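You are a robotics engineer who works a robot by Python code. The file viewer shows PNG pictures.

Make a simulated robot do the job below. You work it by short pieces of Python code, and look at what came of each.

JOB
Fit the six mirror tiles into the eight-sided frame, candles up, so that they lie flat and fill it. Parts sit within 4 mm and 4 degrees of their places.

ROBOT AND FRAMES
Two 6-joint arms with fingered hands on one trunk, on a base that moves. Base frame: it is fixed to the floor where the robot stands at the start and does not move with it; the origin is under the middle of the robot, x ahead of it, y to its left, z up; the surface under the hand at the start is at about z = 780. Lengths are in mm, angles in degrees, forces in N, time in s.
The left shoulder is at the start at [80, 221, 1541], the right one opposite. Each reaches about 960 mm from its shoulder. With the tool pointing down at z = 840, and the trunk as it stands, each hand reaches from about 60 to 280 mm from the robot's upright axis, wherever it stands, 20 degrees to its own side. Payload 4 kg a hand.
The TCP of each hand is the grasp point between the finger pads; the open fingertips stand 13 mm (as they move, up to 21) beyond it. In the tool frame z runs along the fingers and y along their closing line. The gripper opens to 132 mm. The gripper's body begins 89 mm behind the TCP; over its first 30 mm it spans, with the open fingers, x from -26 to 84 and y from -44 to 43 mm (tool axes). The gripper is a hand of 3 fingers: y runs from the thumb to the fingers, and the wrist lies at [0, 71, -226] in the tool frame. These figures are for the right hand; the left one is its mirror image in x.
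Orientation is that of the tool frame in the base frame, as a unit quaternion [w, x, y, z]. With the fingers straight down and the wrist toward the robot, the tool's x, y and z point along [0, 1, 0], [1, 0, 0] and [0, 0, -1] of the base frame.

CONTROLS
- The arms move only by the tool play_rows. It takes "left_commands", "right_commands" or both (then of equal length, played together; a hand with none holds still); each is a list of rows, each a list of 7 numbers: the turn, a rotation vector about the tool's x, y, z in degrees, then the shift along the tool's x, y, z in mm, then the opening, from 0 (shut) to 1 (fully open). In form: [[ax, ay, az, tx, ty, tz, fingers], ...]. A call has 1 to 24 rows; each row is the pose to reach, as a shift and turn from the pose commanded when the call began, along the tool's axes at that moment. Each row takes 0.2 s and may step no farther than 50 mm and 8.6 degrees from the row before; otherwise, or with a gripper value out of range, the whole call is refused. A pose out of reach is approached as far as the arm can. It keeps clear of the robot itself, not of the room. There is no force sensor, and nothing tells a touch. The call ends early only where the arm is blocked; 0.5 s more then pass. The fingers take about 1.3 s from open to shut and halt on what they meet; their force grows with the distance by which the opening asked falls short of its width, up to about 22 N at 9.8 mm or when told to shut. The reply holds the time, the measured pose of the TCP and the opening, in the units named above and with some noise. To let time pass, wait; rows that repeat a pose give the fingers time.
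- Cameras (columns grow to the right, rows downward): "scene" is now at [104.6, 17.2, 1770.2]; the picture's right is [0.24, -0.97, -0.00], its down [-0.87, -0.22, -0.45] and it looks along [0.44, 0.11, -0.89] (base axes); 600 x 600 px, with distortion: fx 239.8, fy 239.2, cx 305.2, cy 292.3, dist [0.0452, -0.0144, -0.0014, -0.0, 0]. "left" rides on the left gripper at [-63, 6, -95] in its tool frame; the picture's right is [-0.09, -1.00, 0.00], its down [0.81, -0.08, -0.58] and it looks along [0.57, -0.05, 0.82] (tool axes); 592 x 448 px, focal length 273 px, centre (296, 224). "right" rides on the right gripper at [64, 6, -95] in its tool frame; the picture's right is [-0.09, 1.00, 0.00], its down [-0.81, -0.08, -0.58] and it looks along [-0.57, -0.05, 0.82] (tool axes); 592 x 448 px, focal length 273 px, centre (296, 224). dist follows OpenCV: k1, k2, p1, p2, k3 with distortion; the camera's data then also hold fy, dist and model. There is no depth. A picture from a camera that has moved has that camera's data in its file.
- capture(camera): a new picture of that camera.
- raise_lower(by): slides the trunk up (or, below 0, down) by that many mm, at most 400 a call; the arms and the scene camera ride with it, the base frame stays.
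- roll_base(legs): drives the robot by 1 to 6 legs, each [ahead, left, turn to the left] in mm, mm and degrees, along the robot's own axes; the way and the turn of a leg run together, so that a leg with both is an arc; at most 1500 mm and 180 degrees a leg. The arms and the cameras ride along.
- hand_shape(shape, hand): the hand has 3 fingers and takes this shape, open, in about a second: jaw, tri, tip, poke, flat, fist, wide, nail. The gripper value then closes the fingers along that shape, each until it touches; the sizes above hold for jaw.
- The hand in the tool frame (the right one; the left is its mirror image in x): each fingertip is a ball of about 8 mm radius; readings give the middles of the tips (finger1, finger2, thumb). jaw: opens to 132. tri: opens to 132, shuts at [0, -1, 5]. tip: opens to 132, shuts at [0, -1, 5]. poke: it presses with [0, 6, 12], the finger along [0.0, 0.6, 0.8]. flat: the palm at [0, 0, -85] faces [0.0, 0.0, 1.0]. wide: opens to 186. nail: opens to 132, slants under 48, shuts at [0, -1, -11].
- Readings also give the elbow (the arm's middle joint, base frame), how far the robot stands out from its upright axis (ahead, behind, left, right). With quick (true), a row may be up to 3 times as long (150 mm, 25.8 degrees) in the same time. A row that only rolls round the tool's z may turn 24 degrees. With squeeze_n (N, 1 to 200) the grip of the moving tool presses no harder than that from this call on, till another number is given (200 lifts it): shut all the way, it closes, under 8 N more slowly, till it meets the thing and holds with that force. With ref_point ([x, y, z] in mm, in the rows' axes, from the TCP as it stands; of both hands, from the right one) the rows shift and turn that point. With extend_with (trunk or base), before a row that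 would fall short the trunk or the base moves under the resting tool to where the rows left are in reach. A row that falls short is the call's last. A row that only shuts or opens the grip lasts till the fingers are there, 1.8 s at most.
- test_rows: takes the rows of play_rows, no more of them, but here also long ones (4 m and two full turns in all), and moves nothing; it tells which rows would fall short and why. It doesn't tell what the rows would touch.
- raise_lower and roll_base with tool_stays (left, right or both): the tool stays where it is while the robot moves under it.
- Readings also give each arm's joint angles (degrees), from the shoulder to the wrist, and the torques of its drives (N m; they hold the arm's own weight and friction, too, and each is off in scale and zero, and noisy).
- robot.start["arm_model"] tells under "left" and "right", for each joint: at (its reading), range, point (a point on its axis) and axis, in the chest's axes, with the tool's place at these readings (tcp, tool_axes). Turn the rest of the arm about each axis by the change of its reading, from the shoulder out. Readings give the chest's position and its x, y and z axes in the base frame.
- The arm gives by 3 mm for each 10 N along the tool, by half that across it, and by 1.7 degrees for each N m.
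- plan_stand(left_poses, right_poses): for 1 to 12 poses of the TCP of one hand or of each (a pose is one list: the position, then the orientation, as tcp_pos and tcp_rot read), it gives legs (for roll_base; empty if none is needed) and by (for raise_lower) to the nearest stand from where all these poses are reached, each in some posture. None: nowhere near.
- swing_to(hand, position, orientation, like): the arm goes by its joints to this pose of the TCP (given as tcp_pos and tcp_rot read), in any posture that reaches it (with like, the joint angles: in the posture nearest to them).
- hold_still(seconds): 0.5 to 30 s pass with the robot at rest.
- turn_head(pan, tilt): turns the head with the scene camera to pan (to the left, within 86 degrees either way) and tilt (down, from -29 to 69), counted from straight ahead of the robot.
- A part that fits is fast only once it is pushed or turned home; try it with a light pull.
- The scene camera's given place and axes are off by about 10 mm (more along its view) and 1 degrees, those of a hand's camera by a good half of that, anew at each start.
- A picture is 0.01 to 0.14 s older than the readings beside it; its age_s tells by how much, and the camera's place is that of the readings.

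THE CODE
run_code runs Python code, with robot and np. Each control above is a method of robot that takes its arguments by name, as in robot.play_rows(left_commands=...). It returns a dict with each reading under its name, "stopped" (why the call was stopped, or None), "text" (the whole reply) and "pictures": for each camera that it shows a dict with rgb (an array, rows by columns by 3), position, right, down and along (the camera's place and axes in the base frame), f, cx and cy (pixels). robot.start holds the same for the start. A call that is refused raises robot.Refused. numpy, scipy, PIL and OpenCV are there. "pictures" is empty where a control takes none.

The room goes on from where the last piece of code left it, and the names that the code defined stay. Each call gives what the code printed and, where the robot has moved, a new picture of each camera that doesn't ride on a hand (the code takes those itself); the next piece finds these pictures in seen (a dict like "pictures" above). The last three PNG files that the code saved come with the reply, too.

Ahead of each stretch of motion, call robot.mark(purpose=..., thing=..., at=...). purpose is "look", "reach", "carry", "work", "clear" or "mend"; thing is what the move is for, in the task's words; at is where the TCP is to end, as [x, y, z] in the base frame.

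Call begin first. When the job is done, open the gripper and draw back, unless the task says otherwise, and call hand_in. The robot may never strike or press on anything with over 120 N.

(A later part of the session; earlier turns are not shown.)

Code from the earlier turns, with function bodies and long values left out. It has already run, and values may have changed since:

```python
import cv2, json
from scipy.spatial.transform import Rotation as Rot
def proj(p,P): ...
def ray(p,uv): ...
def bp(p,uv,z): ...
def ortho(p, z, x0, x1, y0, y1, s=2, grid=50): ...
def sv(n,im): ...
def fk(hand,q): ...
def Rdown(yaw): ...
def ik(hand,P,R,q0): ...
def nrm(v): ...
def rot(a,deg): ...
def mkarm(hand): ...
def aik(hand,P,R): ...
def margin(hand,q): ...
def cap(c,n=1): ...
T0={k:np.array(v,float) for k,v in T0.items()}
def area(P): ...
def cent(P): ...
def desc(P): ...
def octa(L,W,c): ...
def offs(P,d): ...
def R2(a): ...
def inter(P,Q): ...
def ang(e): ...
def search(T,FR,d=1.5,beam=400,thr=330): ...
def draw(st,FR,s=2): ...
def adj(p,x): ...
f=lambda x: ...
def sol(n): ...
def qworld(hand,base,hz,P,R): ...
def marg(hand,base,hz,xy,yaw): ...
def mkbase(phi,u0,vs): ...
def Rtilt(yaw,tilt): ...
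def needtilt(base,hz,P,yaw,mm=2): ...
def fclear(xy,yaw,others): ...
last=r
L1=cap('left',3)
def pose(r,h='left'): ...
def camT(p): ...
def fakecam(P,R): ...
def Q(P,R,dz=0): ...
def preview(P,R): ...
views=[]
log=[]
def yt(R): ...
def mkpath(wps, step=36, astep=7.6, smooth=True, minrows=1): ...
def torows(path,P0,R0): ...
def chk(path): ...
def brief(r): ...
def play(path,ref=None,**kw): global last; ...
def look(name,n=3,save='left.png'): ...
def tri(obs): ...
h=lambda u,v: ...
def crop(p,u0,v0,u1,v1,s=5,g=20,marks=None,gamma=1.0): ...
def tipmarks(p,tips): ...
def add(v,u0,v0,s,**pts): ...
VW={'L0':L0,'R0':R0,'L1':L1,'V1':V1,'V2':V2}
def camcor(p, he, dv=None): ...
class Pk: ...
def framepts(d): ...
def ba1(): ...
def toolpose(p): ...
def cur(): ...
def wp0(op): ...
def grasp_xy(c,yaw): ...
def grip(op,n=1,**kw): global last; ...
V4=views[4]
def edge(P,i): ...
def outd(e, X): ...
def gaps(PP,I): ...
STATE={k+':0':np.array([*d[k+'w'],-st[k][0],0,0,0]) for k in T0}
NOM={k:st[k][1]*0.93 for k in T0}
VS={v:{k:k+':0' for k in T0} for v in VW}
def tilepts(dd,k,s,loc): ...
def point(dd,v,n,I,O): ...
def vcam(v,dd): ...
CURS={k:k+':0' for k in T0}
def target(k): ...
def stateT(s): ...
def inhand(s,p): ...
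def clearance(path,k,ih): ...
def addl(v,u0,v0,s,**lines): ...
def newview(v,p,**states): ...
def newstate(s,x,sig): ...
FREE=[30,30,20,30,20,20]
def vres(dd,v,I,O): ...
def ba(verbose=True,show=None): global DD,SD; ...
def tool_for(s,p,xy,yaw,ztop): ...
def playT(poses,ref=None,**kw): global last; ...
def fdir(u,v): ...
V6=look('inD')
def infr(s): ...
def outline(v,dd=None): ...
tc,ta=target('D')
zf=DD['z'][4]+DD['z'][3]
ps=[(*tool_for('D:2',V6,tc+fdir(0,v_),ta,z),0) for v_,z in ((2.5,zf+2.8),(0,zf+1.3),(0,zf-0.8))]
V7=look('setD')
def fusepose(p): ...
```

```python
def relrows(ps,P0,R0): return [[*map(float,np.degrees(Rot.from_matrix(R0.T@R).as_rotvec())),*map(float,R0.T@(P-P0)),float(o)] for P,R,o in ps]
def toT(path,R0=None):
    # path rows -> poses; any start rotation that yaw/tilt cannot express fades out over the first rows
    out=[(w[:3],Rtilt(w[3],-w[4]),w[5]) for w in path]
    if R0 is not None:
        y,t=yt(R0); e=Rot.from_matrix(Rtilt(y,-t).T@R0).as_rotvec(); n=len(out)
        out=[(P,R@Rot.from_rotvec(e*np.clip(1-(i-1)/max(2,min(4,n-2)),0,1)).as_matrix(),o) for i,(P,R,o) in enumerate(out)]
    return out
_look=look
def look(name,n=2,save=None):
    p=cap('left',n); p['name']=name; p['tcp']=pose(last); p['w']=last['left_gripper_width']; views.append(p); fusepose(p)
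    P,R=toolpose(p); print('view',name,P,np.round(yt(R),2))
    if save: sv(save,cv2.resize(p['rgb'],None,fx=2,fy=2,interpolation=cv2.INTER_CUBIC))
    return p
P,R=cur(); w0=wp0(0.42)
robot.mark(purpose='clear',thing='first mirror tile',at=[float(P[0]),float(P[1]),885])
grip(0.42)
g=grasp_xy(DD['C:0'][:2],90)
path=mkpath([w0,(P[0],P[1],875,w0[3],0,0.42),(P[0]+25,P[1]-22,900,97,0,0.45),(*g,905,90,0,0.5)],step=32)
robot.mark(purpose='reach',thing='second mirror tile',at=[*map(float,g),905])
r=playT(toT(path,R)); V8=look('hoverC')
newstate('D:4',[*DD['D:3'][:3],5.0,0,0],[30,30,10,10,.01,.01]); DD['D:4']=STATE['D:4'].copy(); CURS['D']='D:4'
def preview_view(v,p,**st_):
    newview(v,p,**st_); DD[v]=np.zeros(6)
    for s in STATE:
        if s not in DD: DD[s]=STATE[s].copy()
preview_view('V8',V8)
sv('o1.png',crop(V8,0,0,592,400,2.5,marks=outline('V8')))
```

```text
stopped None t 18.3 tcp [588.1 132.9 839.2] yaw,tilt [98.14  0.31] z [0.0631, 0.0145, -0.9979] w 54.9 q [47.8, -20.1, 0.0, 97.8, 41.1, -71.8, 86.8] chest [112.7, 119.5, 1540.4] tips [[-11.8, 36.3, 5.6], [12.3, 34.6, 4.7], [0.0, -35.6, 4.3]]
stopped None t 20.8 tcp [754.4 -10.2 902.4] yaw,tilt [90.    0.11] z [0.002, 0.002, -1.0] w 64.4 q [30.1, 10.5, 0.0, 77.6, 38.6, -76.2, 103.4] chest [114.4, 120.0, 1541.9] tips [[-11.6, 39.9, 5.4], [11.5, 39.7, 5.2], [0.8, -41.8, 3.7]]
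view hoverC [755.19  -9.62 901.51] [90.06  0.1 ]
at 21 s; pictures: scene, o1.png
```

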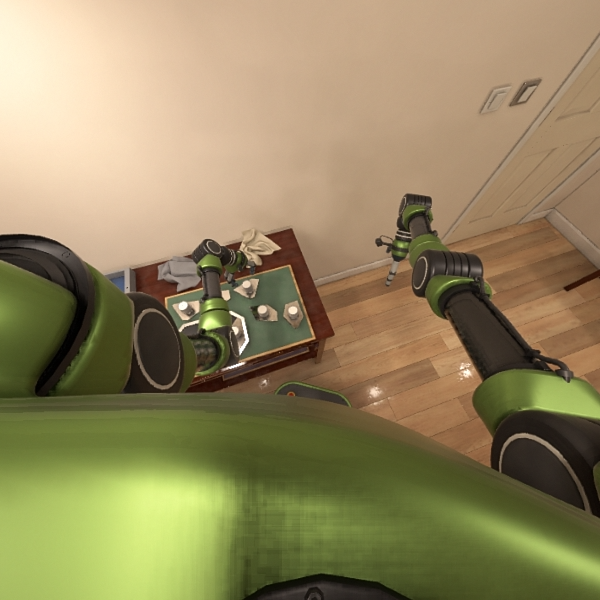

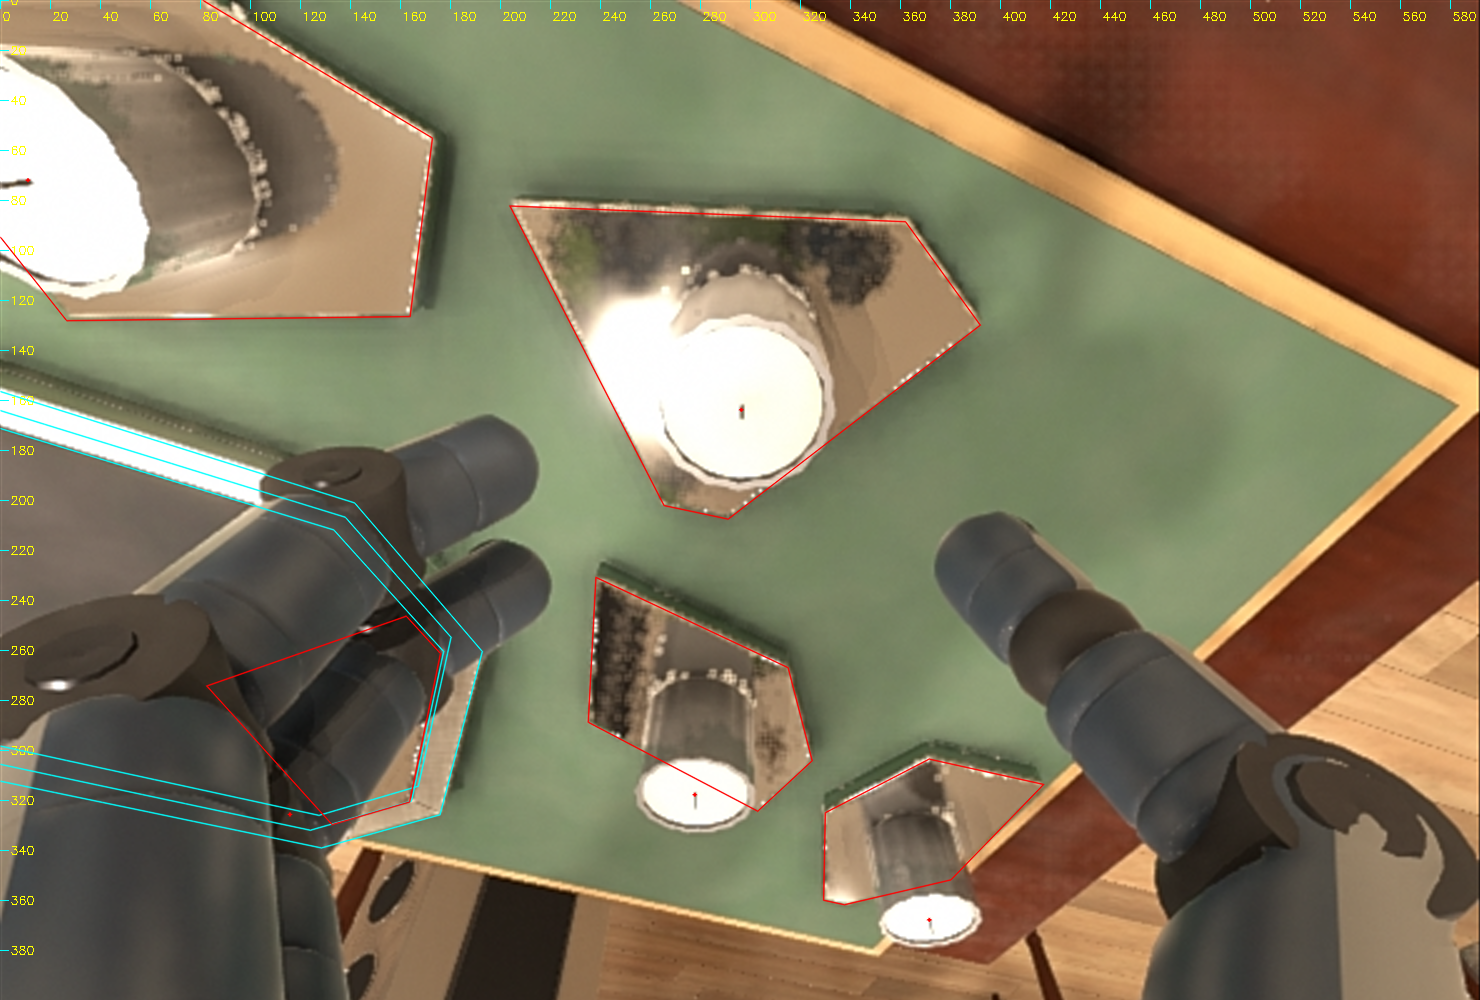

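```python
def pickup(k,yaw,z=827,sq=10,op=0.46):
    g=grasp_xy(DD[CURS[k]][:2],yaw); w0=wp0(0.5)
    path=mkpath([w0,(*g,min(w0[2]-5,868),yaw,0,op),(*g,z,yaw,0,op)],step=22)
    ps=toT(path); ps.append((ps[-1][0],ps[-1][1],0))
    robot.mark(purpose='reach',thing='mirror tile, by its candle',at=[*map(float,g),z])
    return playT(ps,squeeze_n=sq)
r=pickup('C',90); V9=look('gripC')
sv('o1.png',crop(V8,0,0,440,400,3.2))
sv('o2.png',crop(V9,130,70,470,310,4))
```

```text
stopped None t 23.7 tcp [753.9 -12.2 828.7] yaw,tilt [90.11 -0.34] z [-0.004, -0.006, -1.0] w 35.3 q [30.1, 14.1, 0.0, 59.9, 42.3, -65.7, 93.7] chest [114.1, 120.1, 1541.9] tips [[-12.5, 26.5, 5.5], [11.7, 23.9, 5.1], [-0.4, -25.8, 3.9]]
view gripC [753.83 -11.63 828.66] [90.07 -0.34]
at 24 s; pictures: scene, o1.png, o2.png
```

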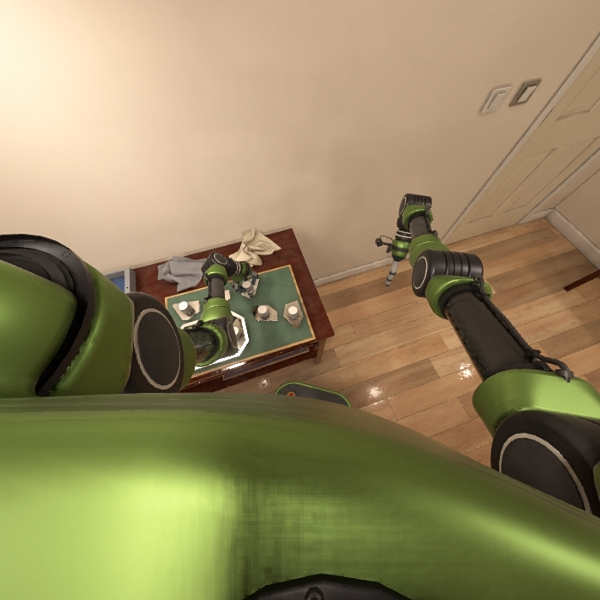

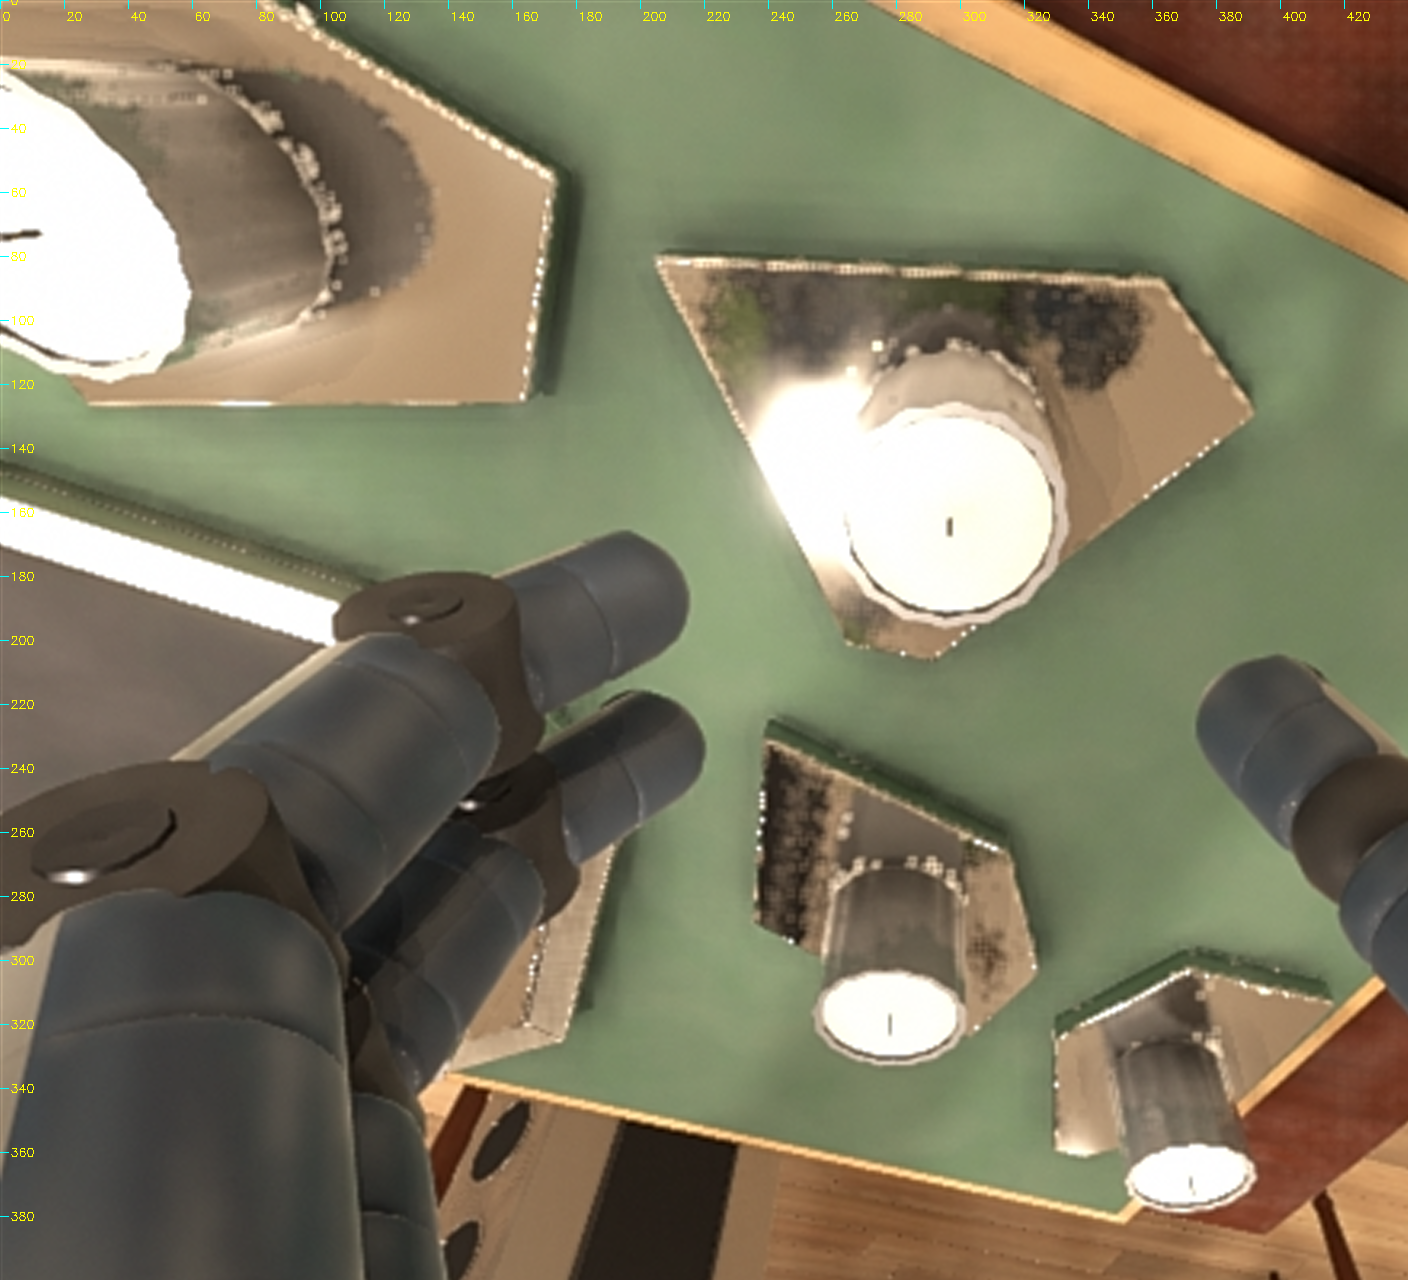

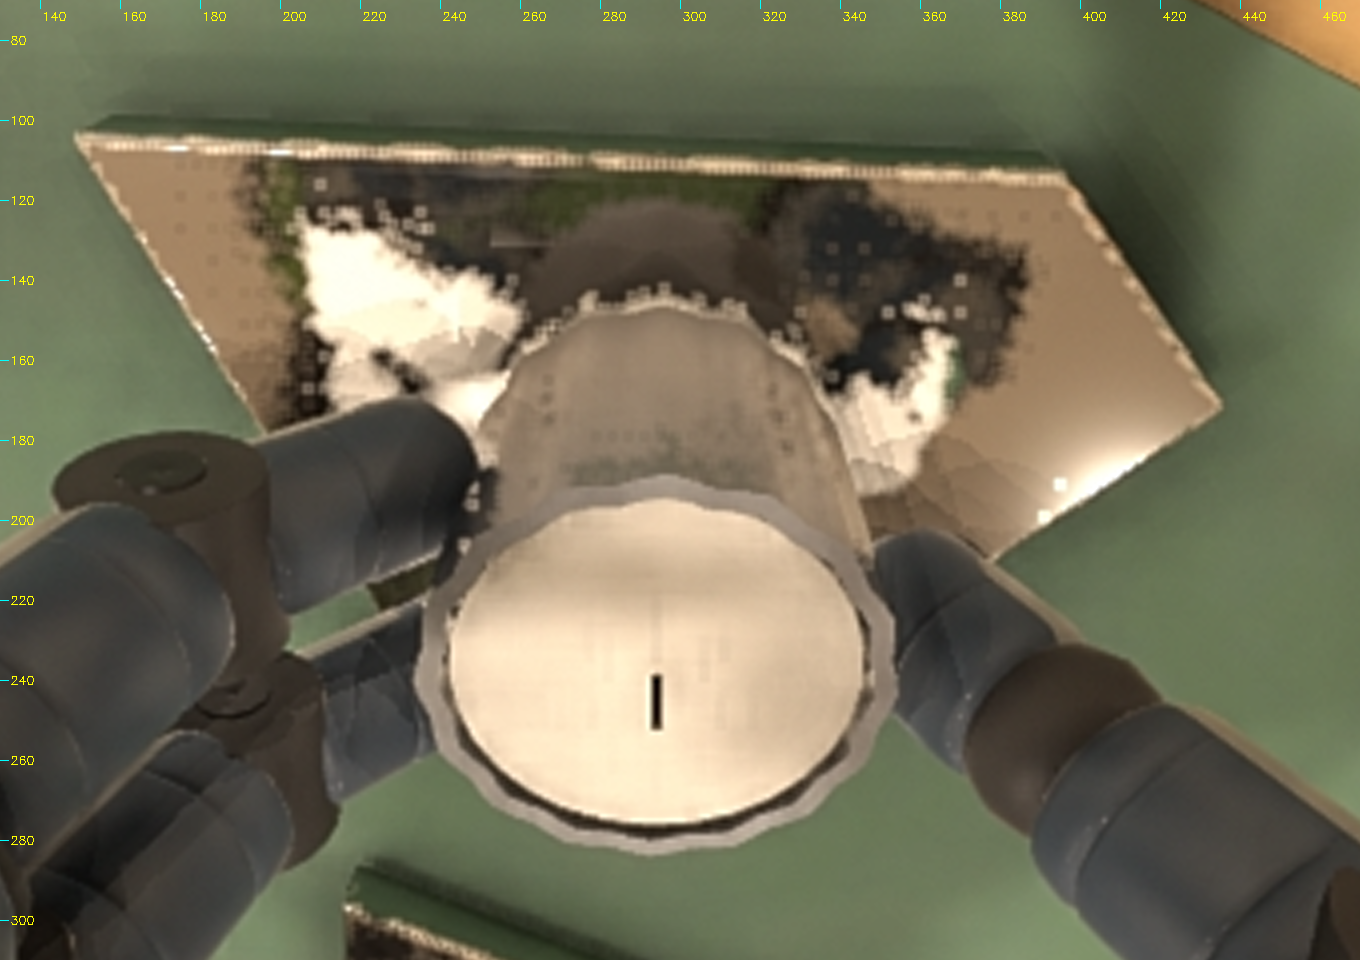

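```python
add('V8',0,0,3.2,C0=(652,255),C4=(1165,277),C3=(1255,412),C2=(935,661),C1=(845,645),Cw=(949,518),B4=(558,176),B3=(528,402),B2=(88,406),Bw=(40,233),E0=(765,735),E4=(1010,850),E3=(1038,970),E1=(753,922),Ew=(890,1013),F1=(1054,1036),F0=(1190,966),F5=(1335,1001),F2=(1054,1151),F3=(1085,1158),Fw=(1191,1177),o6=(565,1041),i6=(528,1024))
addl('V8',0,0,3.2,B4_B0=[(300,18)],o0_o1=[(3,497),(340,607)],i0_i1=[(3,543),(330,645)])
newstate('C:1',[*DD['C:0'][:3],0,0,0],[30,30,10,0.3,1,1]); newview('V9',V9,C='C:1')
add('V9',130,70,4,C0=(73,132),C4=(1067,172),C3=(1223,405),Cw=(656,675),E0=(342,903),E0b=(358,865))
addl('V9',130,70,4,C0_C1=[(266,432),(367,590)],C2_C3=[(998,560)])
ba(show=['V8','V9'])
def carry_plan(k,s,p,mids,zhov,step=30,astep=6,dyaw=None):
    ih=inhand(s,p); w0=wp0(0); tc,ta=target(k); D_=(ta-DD[s][2]+180)%360-180
    if dyaw is not None: D_=D_+360*round((dyaw-D_)/360)
    yw=w0[3]+D_; g=tc-(Rdown(yw)@ih[0])[:2]; print('inhand',ih[0],'target',tc,'yaw',yw)
    wps=[w0]+[m(w0,g,yw) if callable(m) else m for m in mids]+[(*g,zhov,yw,0,0)]
    path=mkpath(wps,step=step,astep=astep); clearance(path,k,ih)
    print('joint margins',[round(margin('left',Q(w[:3],Rtilt(w[3],-w[4])))) for w in path]); return path
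path=carry_plan('C','C:1',V9,[(753,-9,862,90,0,0),(728,30,882,85,0,0),lambda w,g,y:(g[0]+8,g[1]-12,878,y+1,0,0),lambda w,g,y:(*g,865,y,0,0)],852)
```

```text
V8 rms 0.43 [] [] [-0.48, 0.07, 0.31, 0.0, 0.0, -0.0]
V9 rms 0.35 [] [] [-0.1, 0.37, 0.1, 0.02, 0.01, -0.01]
he [ 0.4  -2.12  4.07 -0.18 -0.56  0.73] [0.92 1.87 1.76 0.06 0.1  0.12]
z [803.22 807.53  39.05   8.49 799.78] [2.49 2.5  0.17 0.15 2.51]
fr [634.95 233.86 -17.82 270.9  176.82  40.3   13.03] [1.21 1.   0.15 0.81 0.52 0.17 0.09]
gap [2.14 1.02] [0.43 0.36]
it 2 cost 119.9
inhand [-2.19  1.81 25.41] target [668.08 165.58] yaw 70.04097189675667
min clearance to candles 14.9 at 4 lowest z [810. 830. 841. 846. 847. 846. 845. 844. 838. 826.]
joint margins [48, 43, 37, 33, 29, 25, 20, 16, 15, 17]
at 24 s; pictures: none, as the robot has not moved
```

```python
robot.mark(purpose='carry',thing='second mirror tile',at=[*map(float,path[-1][:3])])
r=playT(toT(path)); V10=look('overC')
sv('o1.png',crop(V10,0,0,592,400,2.7))
```

```text
stopped None t 26.3 tcp [667.2 162.6 853.1] yaw,tilt [69.72  0.13] z [0.0023, 0.0016, -1.0] w 35.0 q [52.8, -1.6, 0.0, 83.5, 36.4, -98.6, 66.1] chest [114.0, 120.5, 1541.9] tips [[-12.5, 26.5, 5.5], [11.7, 23.9, 5.1], [-0.2, -25.3, 3.5]]
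view overC [667.81 163.24 852.59] [69.82  0.08]
at 26 s; pictures: scene, o1.png
```

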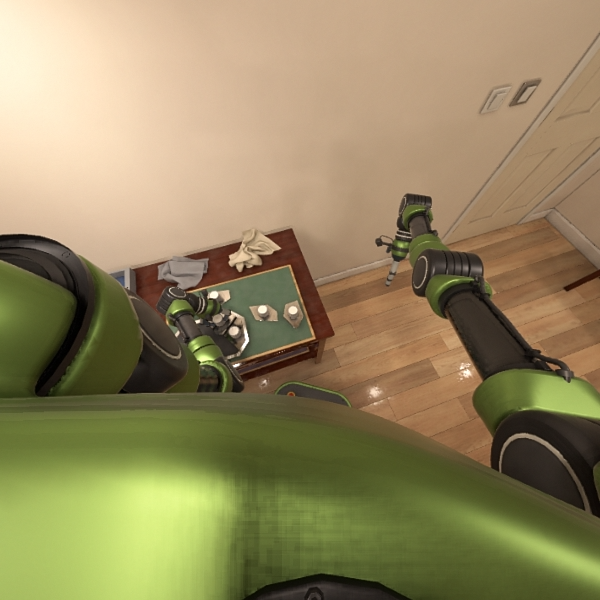

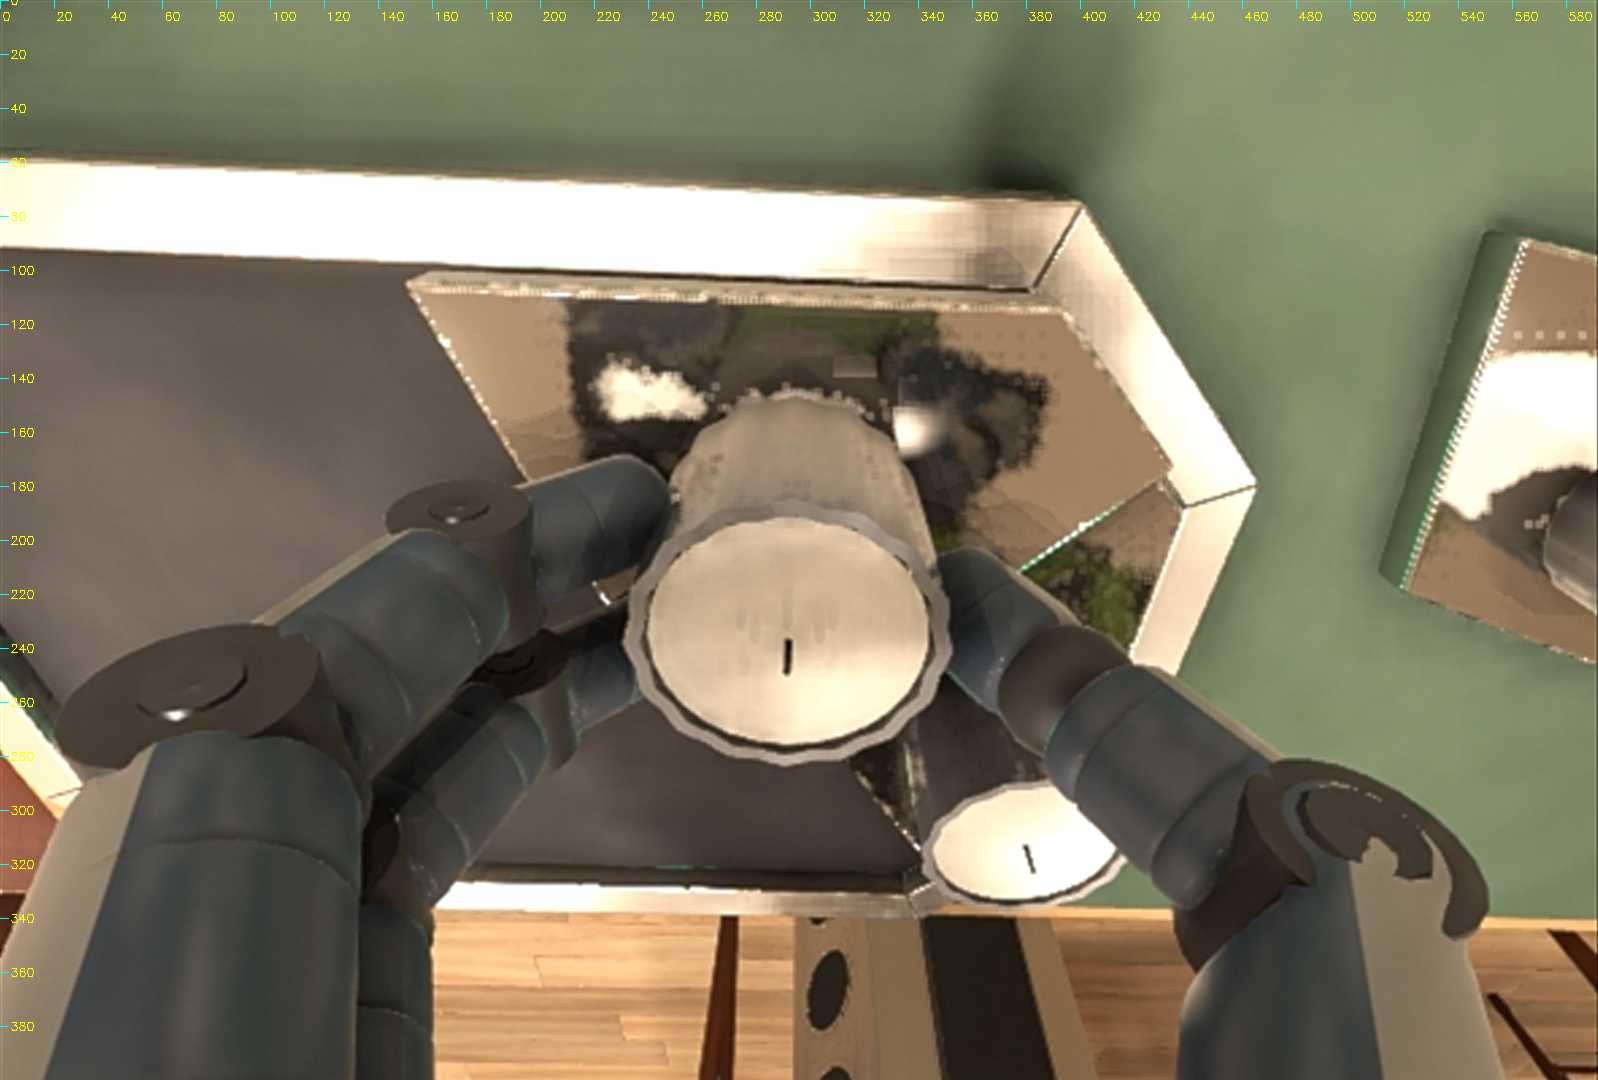

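```python
sv('o1.png',crop(V10,300,55,480,345,4))
sv('o2.png',np.vstack([crop(V10,0,45,310,190,4),crop(V10,0,220,310,350,4)]))
```

```text
at 26 s; pictures: o1.png, o2.png
```

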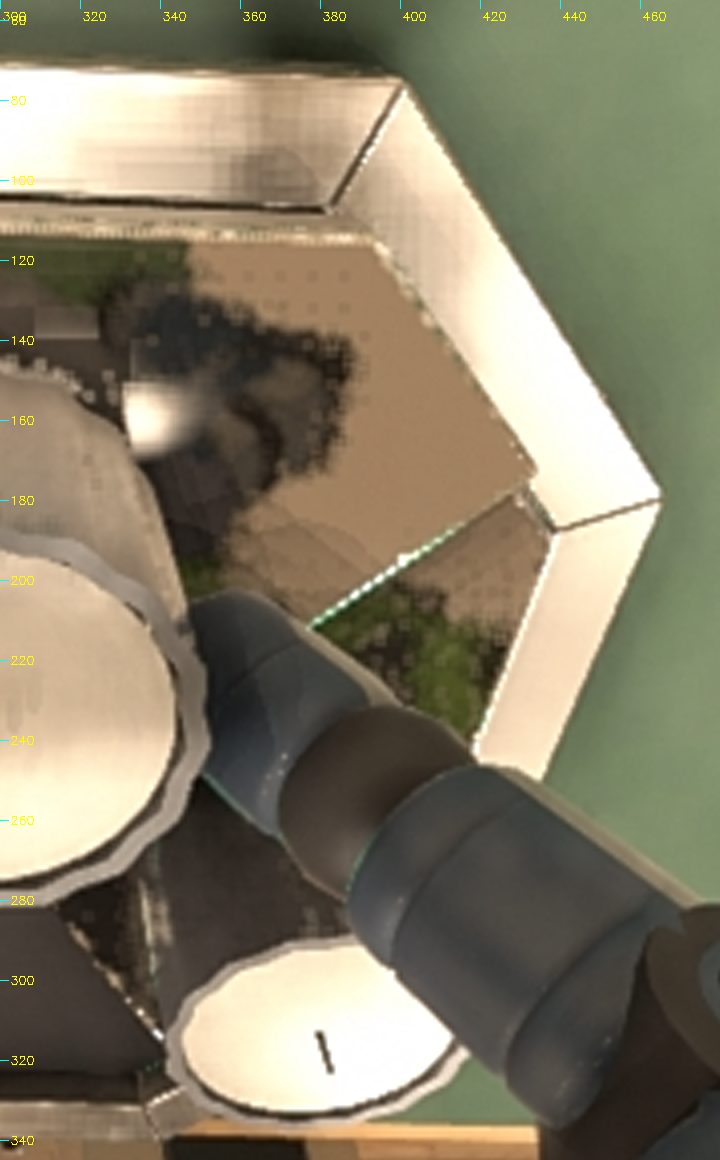

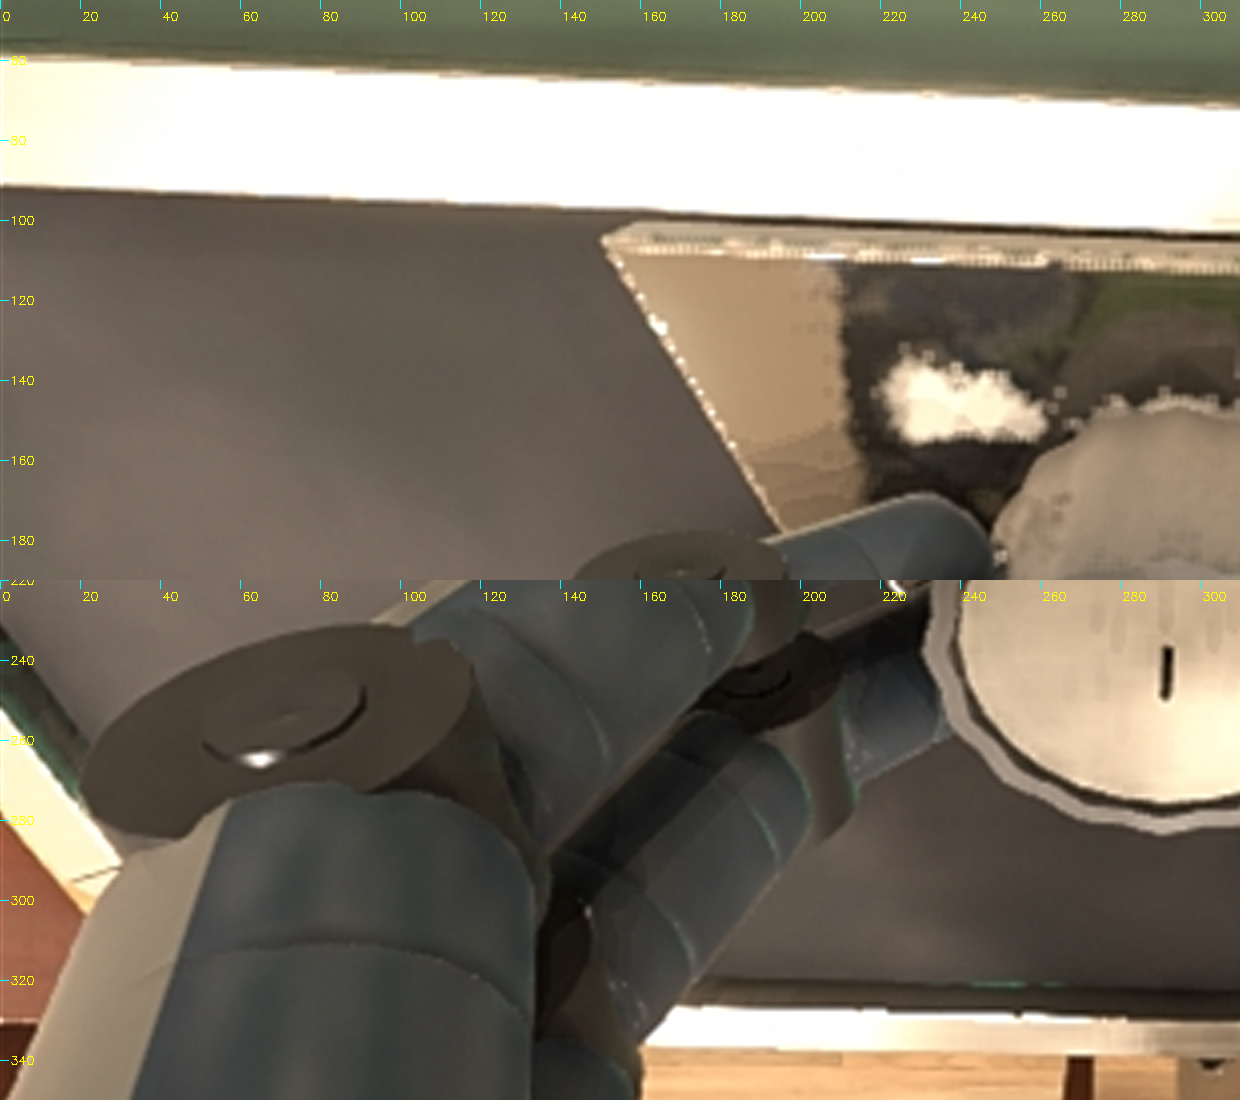

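```python
newstate('C:2',[668,165,-17.8,24,0,0],FREE); newview('V10',V10,C='C:2')
add('V10',300,55,4,o0=(404,78),i0=(329,207),o7=(663,497),i7=(556,531),C4=(377,235),C3=(538,470),Dw=(320,1032),i5=(143,1106),o5=(162,1138),D3=(551,533))
addl('V10',300,55,4,C2_C3=[(312,629)],D0_D1=[(65,920),(160,1040)],i6_i7=[(474,748)],o6_o7=[(541,778)])
add('V10',0,45,4,C0=(600,240),C0b=(640,221))
addl('V10',0,45,4,o0_o1=[(3,57),(1235,108)],i0_i1=[(3,185),(1235,234)],C0_C1=[(780,528)])
add('V10',0,220,4,Cw=(1168,67),i3=(121,283),o3=(71,301))
addl('V10',0,220,4,i2_i3=[(3,132)],i4_i5=[(680,428),(1235,441)],i4b_i5b=[(700,399),(1235,410)],o4_o5=[(645,467)])
ba(show=['V10']); infr('C:2'); infr('D:4'); print(inhand('C:2',V10), SD['C:2'])
```

```text
V10 rms 0.42 [] [] [0.06, 0.16, 0.02, 0.03, -0.0, 0.02]
he [ 0.43 -1.87  3.87 -0.18 -0.58  0.71] [0.8  1.64 1.63 0.05 0.09 0.1 ]
z [803.54 807.94  39.07   8.56 800.22] [2.23 2.24 0.17 0.15 2.25]
fr [634.89 233.87 -17.82 271.03 176.87  40.38  12.98] [0.97 0.91 0.13 0.69 0.45 0.14 0.08]
gap [2.19 1.02] [0.38 0.32]
it 3 cost 134.2
C:2 off nominal (u,v,yaw) [ 2.01 -0.39] 0.04 bottom over floor 18.51 tilt [0.46 2.25]
D:4 off nominal (u,v,yaw) [ 0.39 -0.26] 0.89 bottom over floor 1.49 tilt [0. 0.]
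(array([-1.37,  1.91, 25.31]), array([[-1.  ,  0.04, -0.04],
       [ 0.04,  1.  ,  0.01],
       [ 0.04,  0.01, -1.  ]])) [0.89 0.85 0.24 0.45 0.36 0.48]
at 26 s; pictures: none, as the robot has not moved
```

```python
def chain():
    # commanded chain against the vision-corrected poses
    names=['V1','V2','V3','V5','V6','V7','V8','V9','V10']+EXTRA
    out=[]; P,R=toolpose(L1)
    for (pa,r),n in zip(log,names):
        if isinstance(pa,np.ndarray):
            i={'V1':0,'V2':1,'V3':2,'V5':4}[n]; ref=views[i]['tcp'] if i<2 else REF[i]
            row=torows(pa,*ref)[-1]
        else: row=pa[-1]
        P=P+R@np.array(row[3:6]); R=R@Rot.from_rotvec(np.radians(row[:3])).as_matrix()
        if n in DD:
            Pm,Rm=toolpose(VW[n]); Pm=Pm+DD[n][:3]
            print(n,(Pm-P).round(2),np.degrees(Rot.from_matrix(Rm@R.T).as_rotvec()).round(2))
EXTRA=[]
def rawpose(p): 
    q=dict(p); q.update(p['poses'][0]); return toolpose(q)
REF={2:rawpose(views[2]),4:rawpose(views[4])}
chain()
```

```text
V1 [ 0.44  1.08 -0.76] [ 0.02  0.12 -0.07]
V2 [-0.73  1.89 -1.09] [0.12 0.04 0.12]
V3 [-0.99  2.15 -0.72] [ 0.19 -0.04  0.27]
V5 [-0.53  0.38  0.55] [-0.21  0.04 -0.1 ]
V6 [-0.77  1.31  0.31] [-0.09  0.17  0.18]
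V7 [-0.77  1.19  1.85] [0.04 0.03 0.13]
V8 [-0.73  2.86 -0.95] [ 0.14 -0.13  0.19]
V9 [-1.44  2.47  0.47] [-0.2   0.05  0.27]
V10 [0.33 0.56 0.46] [-0.15 -0.05  0.05]
at 26 s; pictures: none, as the robot has not moved
```

```python
def setdown(k,s,p,off,bias=(0,0),adj=(0,0),zs=None):
    tc,ta=target(k); tc=tc+fdir(*adj)-np.array(bias); zf=DD['z'][4]+DD['z'][3]; o=fdir(*off)
    z0=DD['z'][0]+DD[s][3]-zf
    seq=[(1,max(12,z0-4)),(1,8),(1,4),(0.45,2.2),(0,1.2),(0,-1.0)] if zs is None else zs
    ps=[(*tool_for(s,p,tc+o*f,ta,zf+z),0) for f,z in seq]
    robot.mark(purpose='carry',thing='mirror tile, into the frame',at=[*map(float,ps[-1][0])])
    print('to',ps[-1][0],np.round(yt(ps[-1][1]),1),round(margin('left',Q(*ps[-1][:2]))))
    return playT(ps,toolpose(p))
r=setdown('C','C:2',V10,(-1.8,3.5),bias=(-0.5,0.6)); V11=look('setC'); EXTRA.append('V11')
sv('o1.png',crop(V11,130,50,500,350,4))
```

```text
to [665.52 163.84 832.99] [69.8  0.4] 21
stopped None t 27.8 tcp [664.7 164.6 834.1] yaw,tilt [70.06  0.62] z [0.0401, -0.003, -0.9992] w 35.0 q [53.3, -2.5, 0.0, 81.4, 36.4, -94.6, 62.7] chest [113.5, 120.1, 1541.6] tips [[-12.5, 26.5, 5.5], [11.7, 23.9, 5.1], [-0.2, -25.3, 3.5]]
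view setC [664.38 164.73 834.35] [70.    0.58]
at 28 s; pictures: scene, o1.png
```

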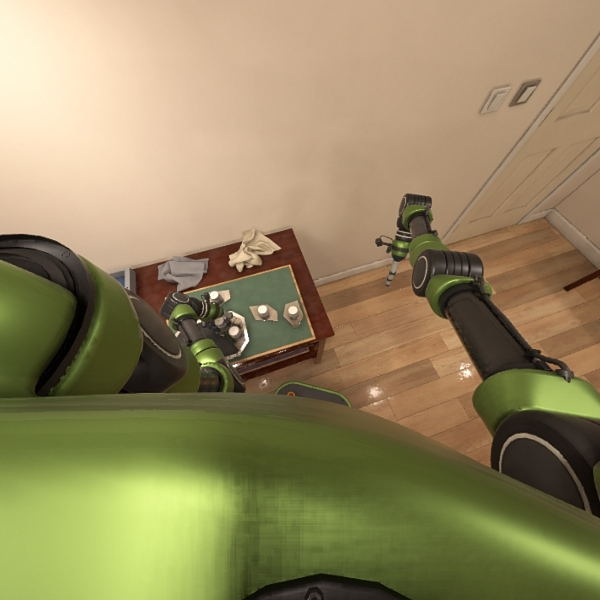

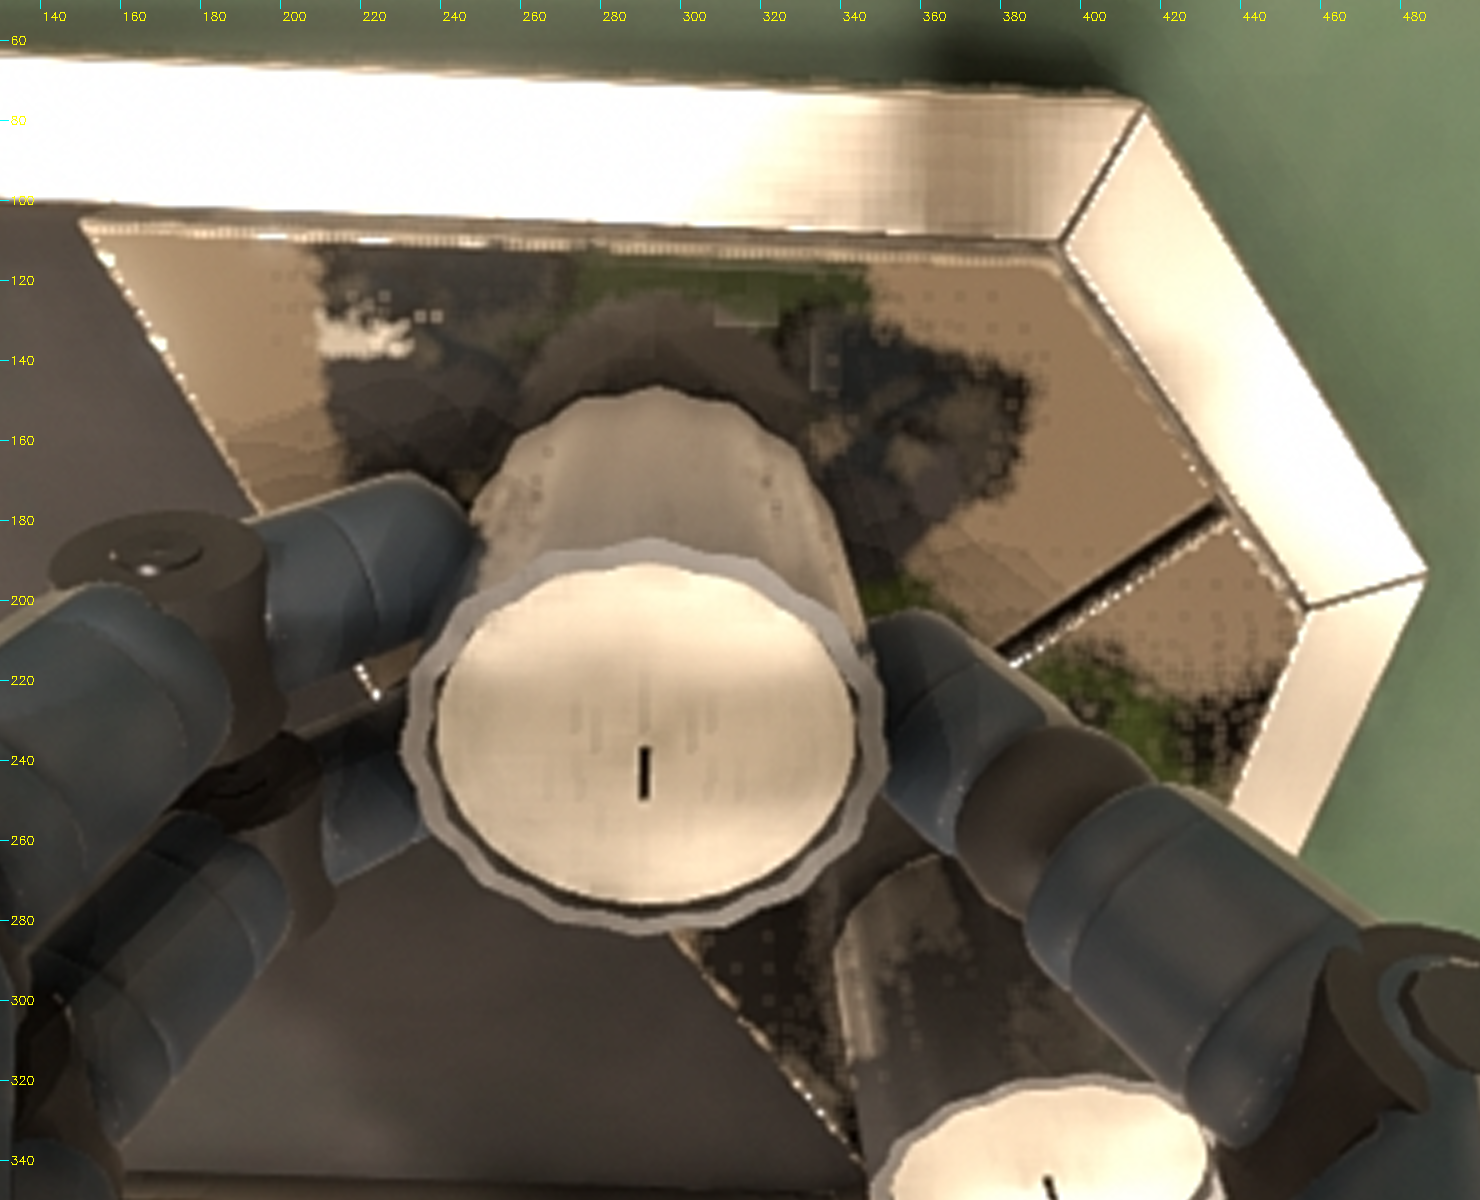

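```python
newstate('C:3',[668,165,-17.8,5,0,0],FREE); newview('V11',V11,C='C:3')
add('V11',130,50,4,C0=(79,219),C4=(1058,257),C3=(1216,497),Cw=(644,746),o0=(1145,101),i0=(1060,243),o7=(1429,571),i7=(1306,608),D4=(1232,513),D3=(1301,610),Dw=(1048,1177))
addl('V11',130,50,4,C0_C1=[(259,512),(373,699)],C2_C3=[(995,650)],D4_D0=[(1008,663)],D0_D1=[(670,935),(860,1168)],i0_i1=[(3,198),(600,222)],o0_o1=[(3,56)],i6_i7=[(1229,803)],o6_o7=[(1298,855)])
ba(show=['V11']); infr('C:3'); infr('D:4')
```

```text
V11 rms 0.52 [('D3', [0.9, 1.5])] [('o0_o1', -1.1)] [0.43, -0.19, 0.06, -0.04, -0.03, -0.03]
he [ 0.32 -1.8   3.79 -0.17 -0.57  0.7 ] [0.77 1.58 1.61 0.05 0.08 0.09]
z [803.59 807.98  39.09   8.56 800.23] [2.16 2.17 0.16 0.15 2.17]
fr [634.73 234.02 -17.78 271.15 176.95  40.4   12.94] [0.89 0.87 0.12 0.66 0.43 0.13 0.07]
gap [2.25 1.  ] [0.37 0.32]
it 4 cost 150.2
C:3 off nominal (u,v,yaw) [-0.27  0.16] 0.03 bottom over floor 1.0 tilt [0.31 0.9 ]
D:4 off nominal (u,v,yaw) [-0.29 -0.44] 0.39 bottom over floor 0.86 tilt [0. 0.]
at 28 s; pictures: none, as the robot has not moved
```

```python
def toolray(uv,xplane):
    c=camcor(fakecam(np.zeros(3),np.eye(3)),DD['he']); d_=ray(c,np.array(uv,float)); return c['position']+d_*(xplane-c['position'][0])/d_[0]
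for nm,pts in dict(grip=[(170,188),(143,193),(197,188),(73,256),(27,268)],open64=[(133,188),(104,194),(162,190),(34,263)]).items():
    print(nm,[toolray(p,-22).round(1).tolist() for p in pts])
print('distal outer edge', [toolray(p,-16).round(1).tolist() for p in [(230,169),(196,178)]])
CH=(np.array(last['chest position']),np.array(last['chest axes']).T)
def mintilt(P,yaw,mm=3):
    for t in range(0,36):
        if margin('left',Q(P,Rtilt(yaw,-t)))>=mm: return t
    return 99
for k in 'ABEF': print(k,DD[k+':0'][:3],target(k))
for P in [(818,259,870),(760,280,875),(700,295,875),(650,290,875),(600,250,870),(574,214,850),(574,214,834)]:
    print(P,[(y,mintilt(P,y)) for y in range(110,-91,-20)])
```

```text
grip [[-22.0, 39.4, -18.6], [-22.0, 45.5, -22.5], [-22.0, 31.9, -17.5], [-22.0, 47.5, -49.0], [-22.0, 53.4, -52.9]]
open64 [[-22.0, 49.4, -20.0], [-22.0, 55.1, -24.4], [-22.0, 41.2, -20.1], [-22.0, 53.2, -51.5]]
distal outer edge [[-16.0, 27.9, 10.4], [-16.0, 38.3, 0.7]]
A [ 819.32  259.11 -205.91] (array([574.05, 214.12]), np.float64(-17.7828285298028))
B [ 790.18  131.42 -107.77] (array([668.85, 245.07]), np.float64(-17.7828285298028))
E [ 610.61   -4.34 -117.71] (array([694.32, 315.74]), np.float64(-17.7828285298028))
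F [ 532.85 -107.21 -284.8 ] (array([607.08, 314.82]), np.float64(-17.7828285298028))
(818, 259, 870) [(110, 0), (90, 0), (70, 0), (50, 0), (30, 0), (10, 0), (-10, 0), (-30, 0), (-50, 0), (-70, 0), (-90, 0)]
(760, 280, 875) [(110, 0), (90, 0), (70, 0), (50, 0), (30, 9), (10, 12), (-10, 10), (-30, 1), (-50, 0), (-70, 0), (-90, 0)]
(700, 295, 875) [(110, 0), (90, 0), (70, 0), (50, 8), (30, 14), (10, 15), (-10, 13), (-30, 6), (-50, 0), (-70, 0), (-90, 0)]
(650, 290, 875) [(110, 0), (90, 0), (70, 0), (50, 10), (30, 15), (10, 16), (-10, 14), (-30, 7), (-50, 0), (-70, 0), (-90, 0)]
(600, 250, 870) [(110, 0), (90, 0), (70, 0), (50, 7), (30, 13), (10, 14), (-10, 13), (-30, 9), (-50, 0), (-70, 0), (-90, 0)]
(574, 214, 850) [(110, 0), (90, 0), (70, 0), (50, 1), (30, 7), (10, 10), (-10, 10), (-30, 7), (-50, 0), (-70, 0), (-90, 0)]
(574, 214, 834) [(110, 0), (90, 0), (70, 0), (50, 0), (30, 4), (10, 8), (-10, 7), (-30, 4), (-50, 0), (-70, 0), (-90, 0)]
at 28 s; pictures: none, as the robot has not moved
```

```python
def fingerroom(xy,yaw,others,op=52):
    R=Rdown(yaw); m=99; e=(op-35)*0.33
    for f in ([0,-40-e,0],[12,40+e,0],[-12,40+e,0]):
        p=np.array(xy)+(R@f)[:2]
        for o in others: m=min(m,np.linalg.norm(p-o)-20.5-10)
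    return m
tA=target('A')[0]; oth=[target(k)[0] for k in 'CD']
for y in list(range(60,141,10))+[-110,-120,-130,-140]:
    yp=y-171.9 if y>0 else y+188.1
    print(y,round(margin('left',Q([819.3,259.1,827],Rdown(y)))),'place',round(yp),[round(margin('left',Q([*tA,z],Rdown(yp)))) for z in(833,850,880)],'room',round(fingerroom(tA,yp,oth)))
```

```text
60 -99 place -112 [40, 38, 34] room 10
70 5 place -102 [33, 31, 27] room 5
80 16 place -92 [27, 24, 21] room 2
90 24 place -82 [21, 19, 15] room 3
100 29 place -72 [16, 13, 9] room 4
110 34 place -62 [11, 9, 4] room 2
120 38 place -52 [7, 4, 0] room 3
130 42 place -42 [4, 1, -4] room 7
140 45 place -32 [1, -2, -7] room 14
-110 39 place 78 [18, 15, 11] room 14
-120 42 place 68 [13, 10, 6] room 21
-130 45 place 58 [9, 6, 2] room 29
-140 47 place 48 [5, 2, -2] room 36
at 28 s; pictures: none, as the robot has not moved
```

```python
def grasp_xy(c,yaw): return np.array(c)-1.3*Rdown(yaw)[:2,1]-0.8*Rdown(yaw)[:2,0]
def release(k,s,thing,op=0.39):
    P,R=cur(); robot.mark(purpose='clear',thing=thing,at=[float(P[0]),float(P[1]),880]); grip(op)
    n=k+':f'; newstate(n,[*DD[s][:3],5.0,0,0],[30,30,10,0.7,.3,.3]); DD[n]=STATE[n].copy(); CURS[k]=n
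    return P,R
P,R=release('C','C:3','second mirror tile'); w0=wp0(0.39)
g=grasp_xy(DD['E:0'][:2],55)
path=mkpath([w0,(P[0],P[1],872,w0[3],0,0.39),(P[0]-8,P[1]-28,895,67,0,0.42),(*g,897,55,0,0.5)],step=32)
print([round(margin('left',Q(w[:3],Rtilt(w[3],-w[4])))) for w in path])
robot.mark(purpose='reach',thing='third mirror tile',at=[*map(float,g),897])
r=playT(toT(path,R)); V12=look('hoverE'); EXTRA.append('V12'); preview_view('V12',V12)
sv('o1.png',crop(V12,0,0,592,330,2.7))
```

```text
stopped None t 28.9 tcp [664.3 164.7 832.6] yaw,tilt [69.82  0.59] z [0.0362, -0.0024, -0.9993] w 51.0 q [53.2, -2.5, 0.0, 81.1, 36.4, -94.4, 62.5] chest [113.4, 120.0, 1541.5] tips [[-12.2, 33.6, 6.0], [11.8, 33.2, 5.1], [-0.1, -33.6, 4.2]]
[18, 14, 12, 13, 15, 16, 18, 19, 20]
stopped None t 31.2 tcp [610.2  -7.8 897.4] yaw,tilt [54.83  0.14] z [0.0025, 0.0013, -1.0] w 65.1 q [23.3, -4.0, 0.0, 93.5, 39.6, -95.4, 82.3] chest [113.3, 118.9, 1540.4] tips [[-12.2, 40.9, 5.4], [12.0, 40.6, 4.6], [0.0, -42.4, 4.5]]
view hoverE [610.39  -6.69 897.25] [54.88  0.09]
at 31 s; pictures: scene, o1.png
```

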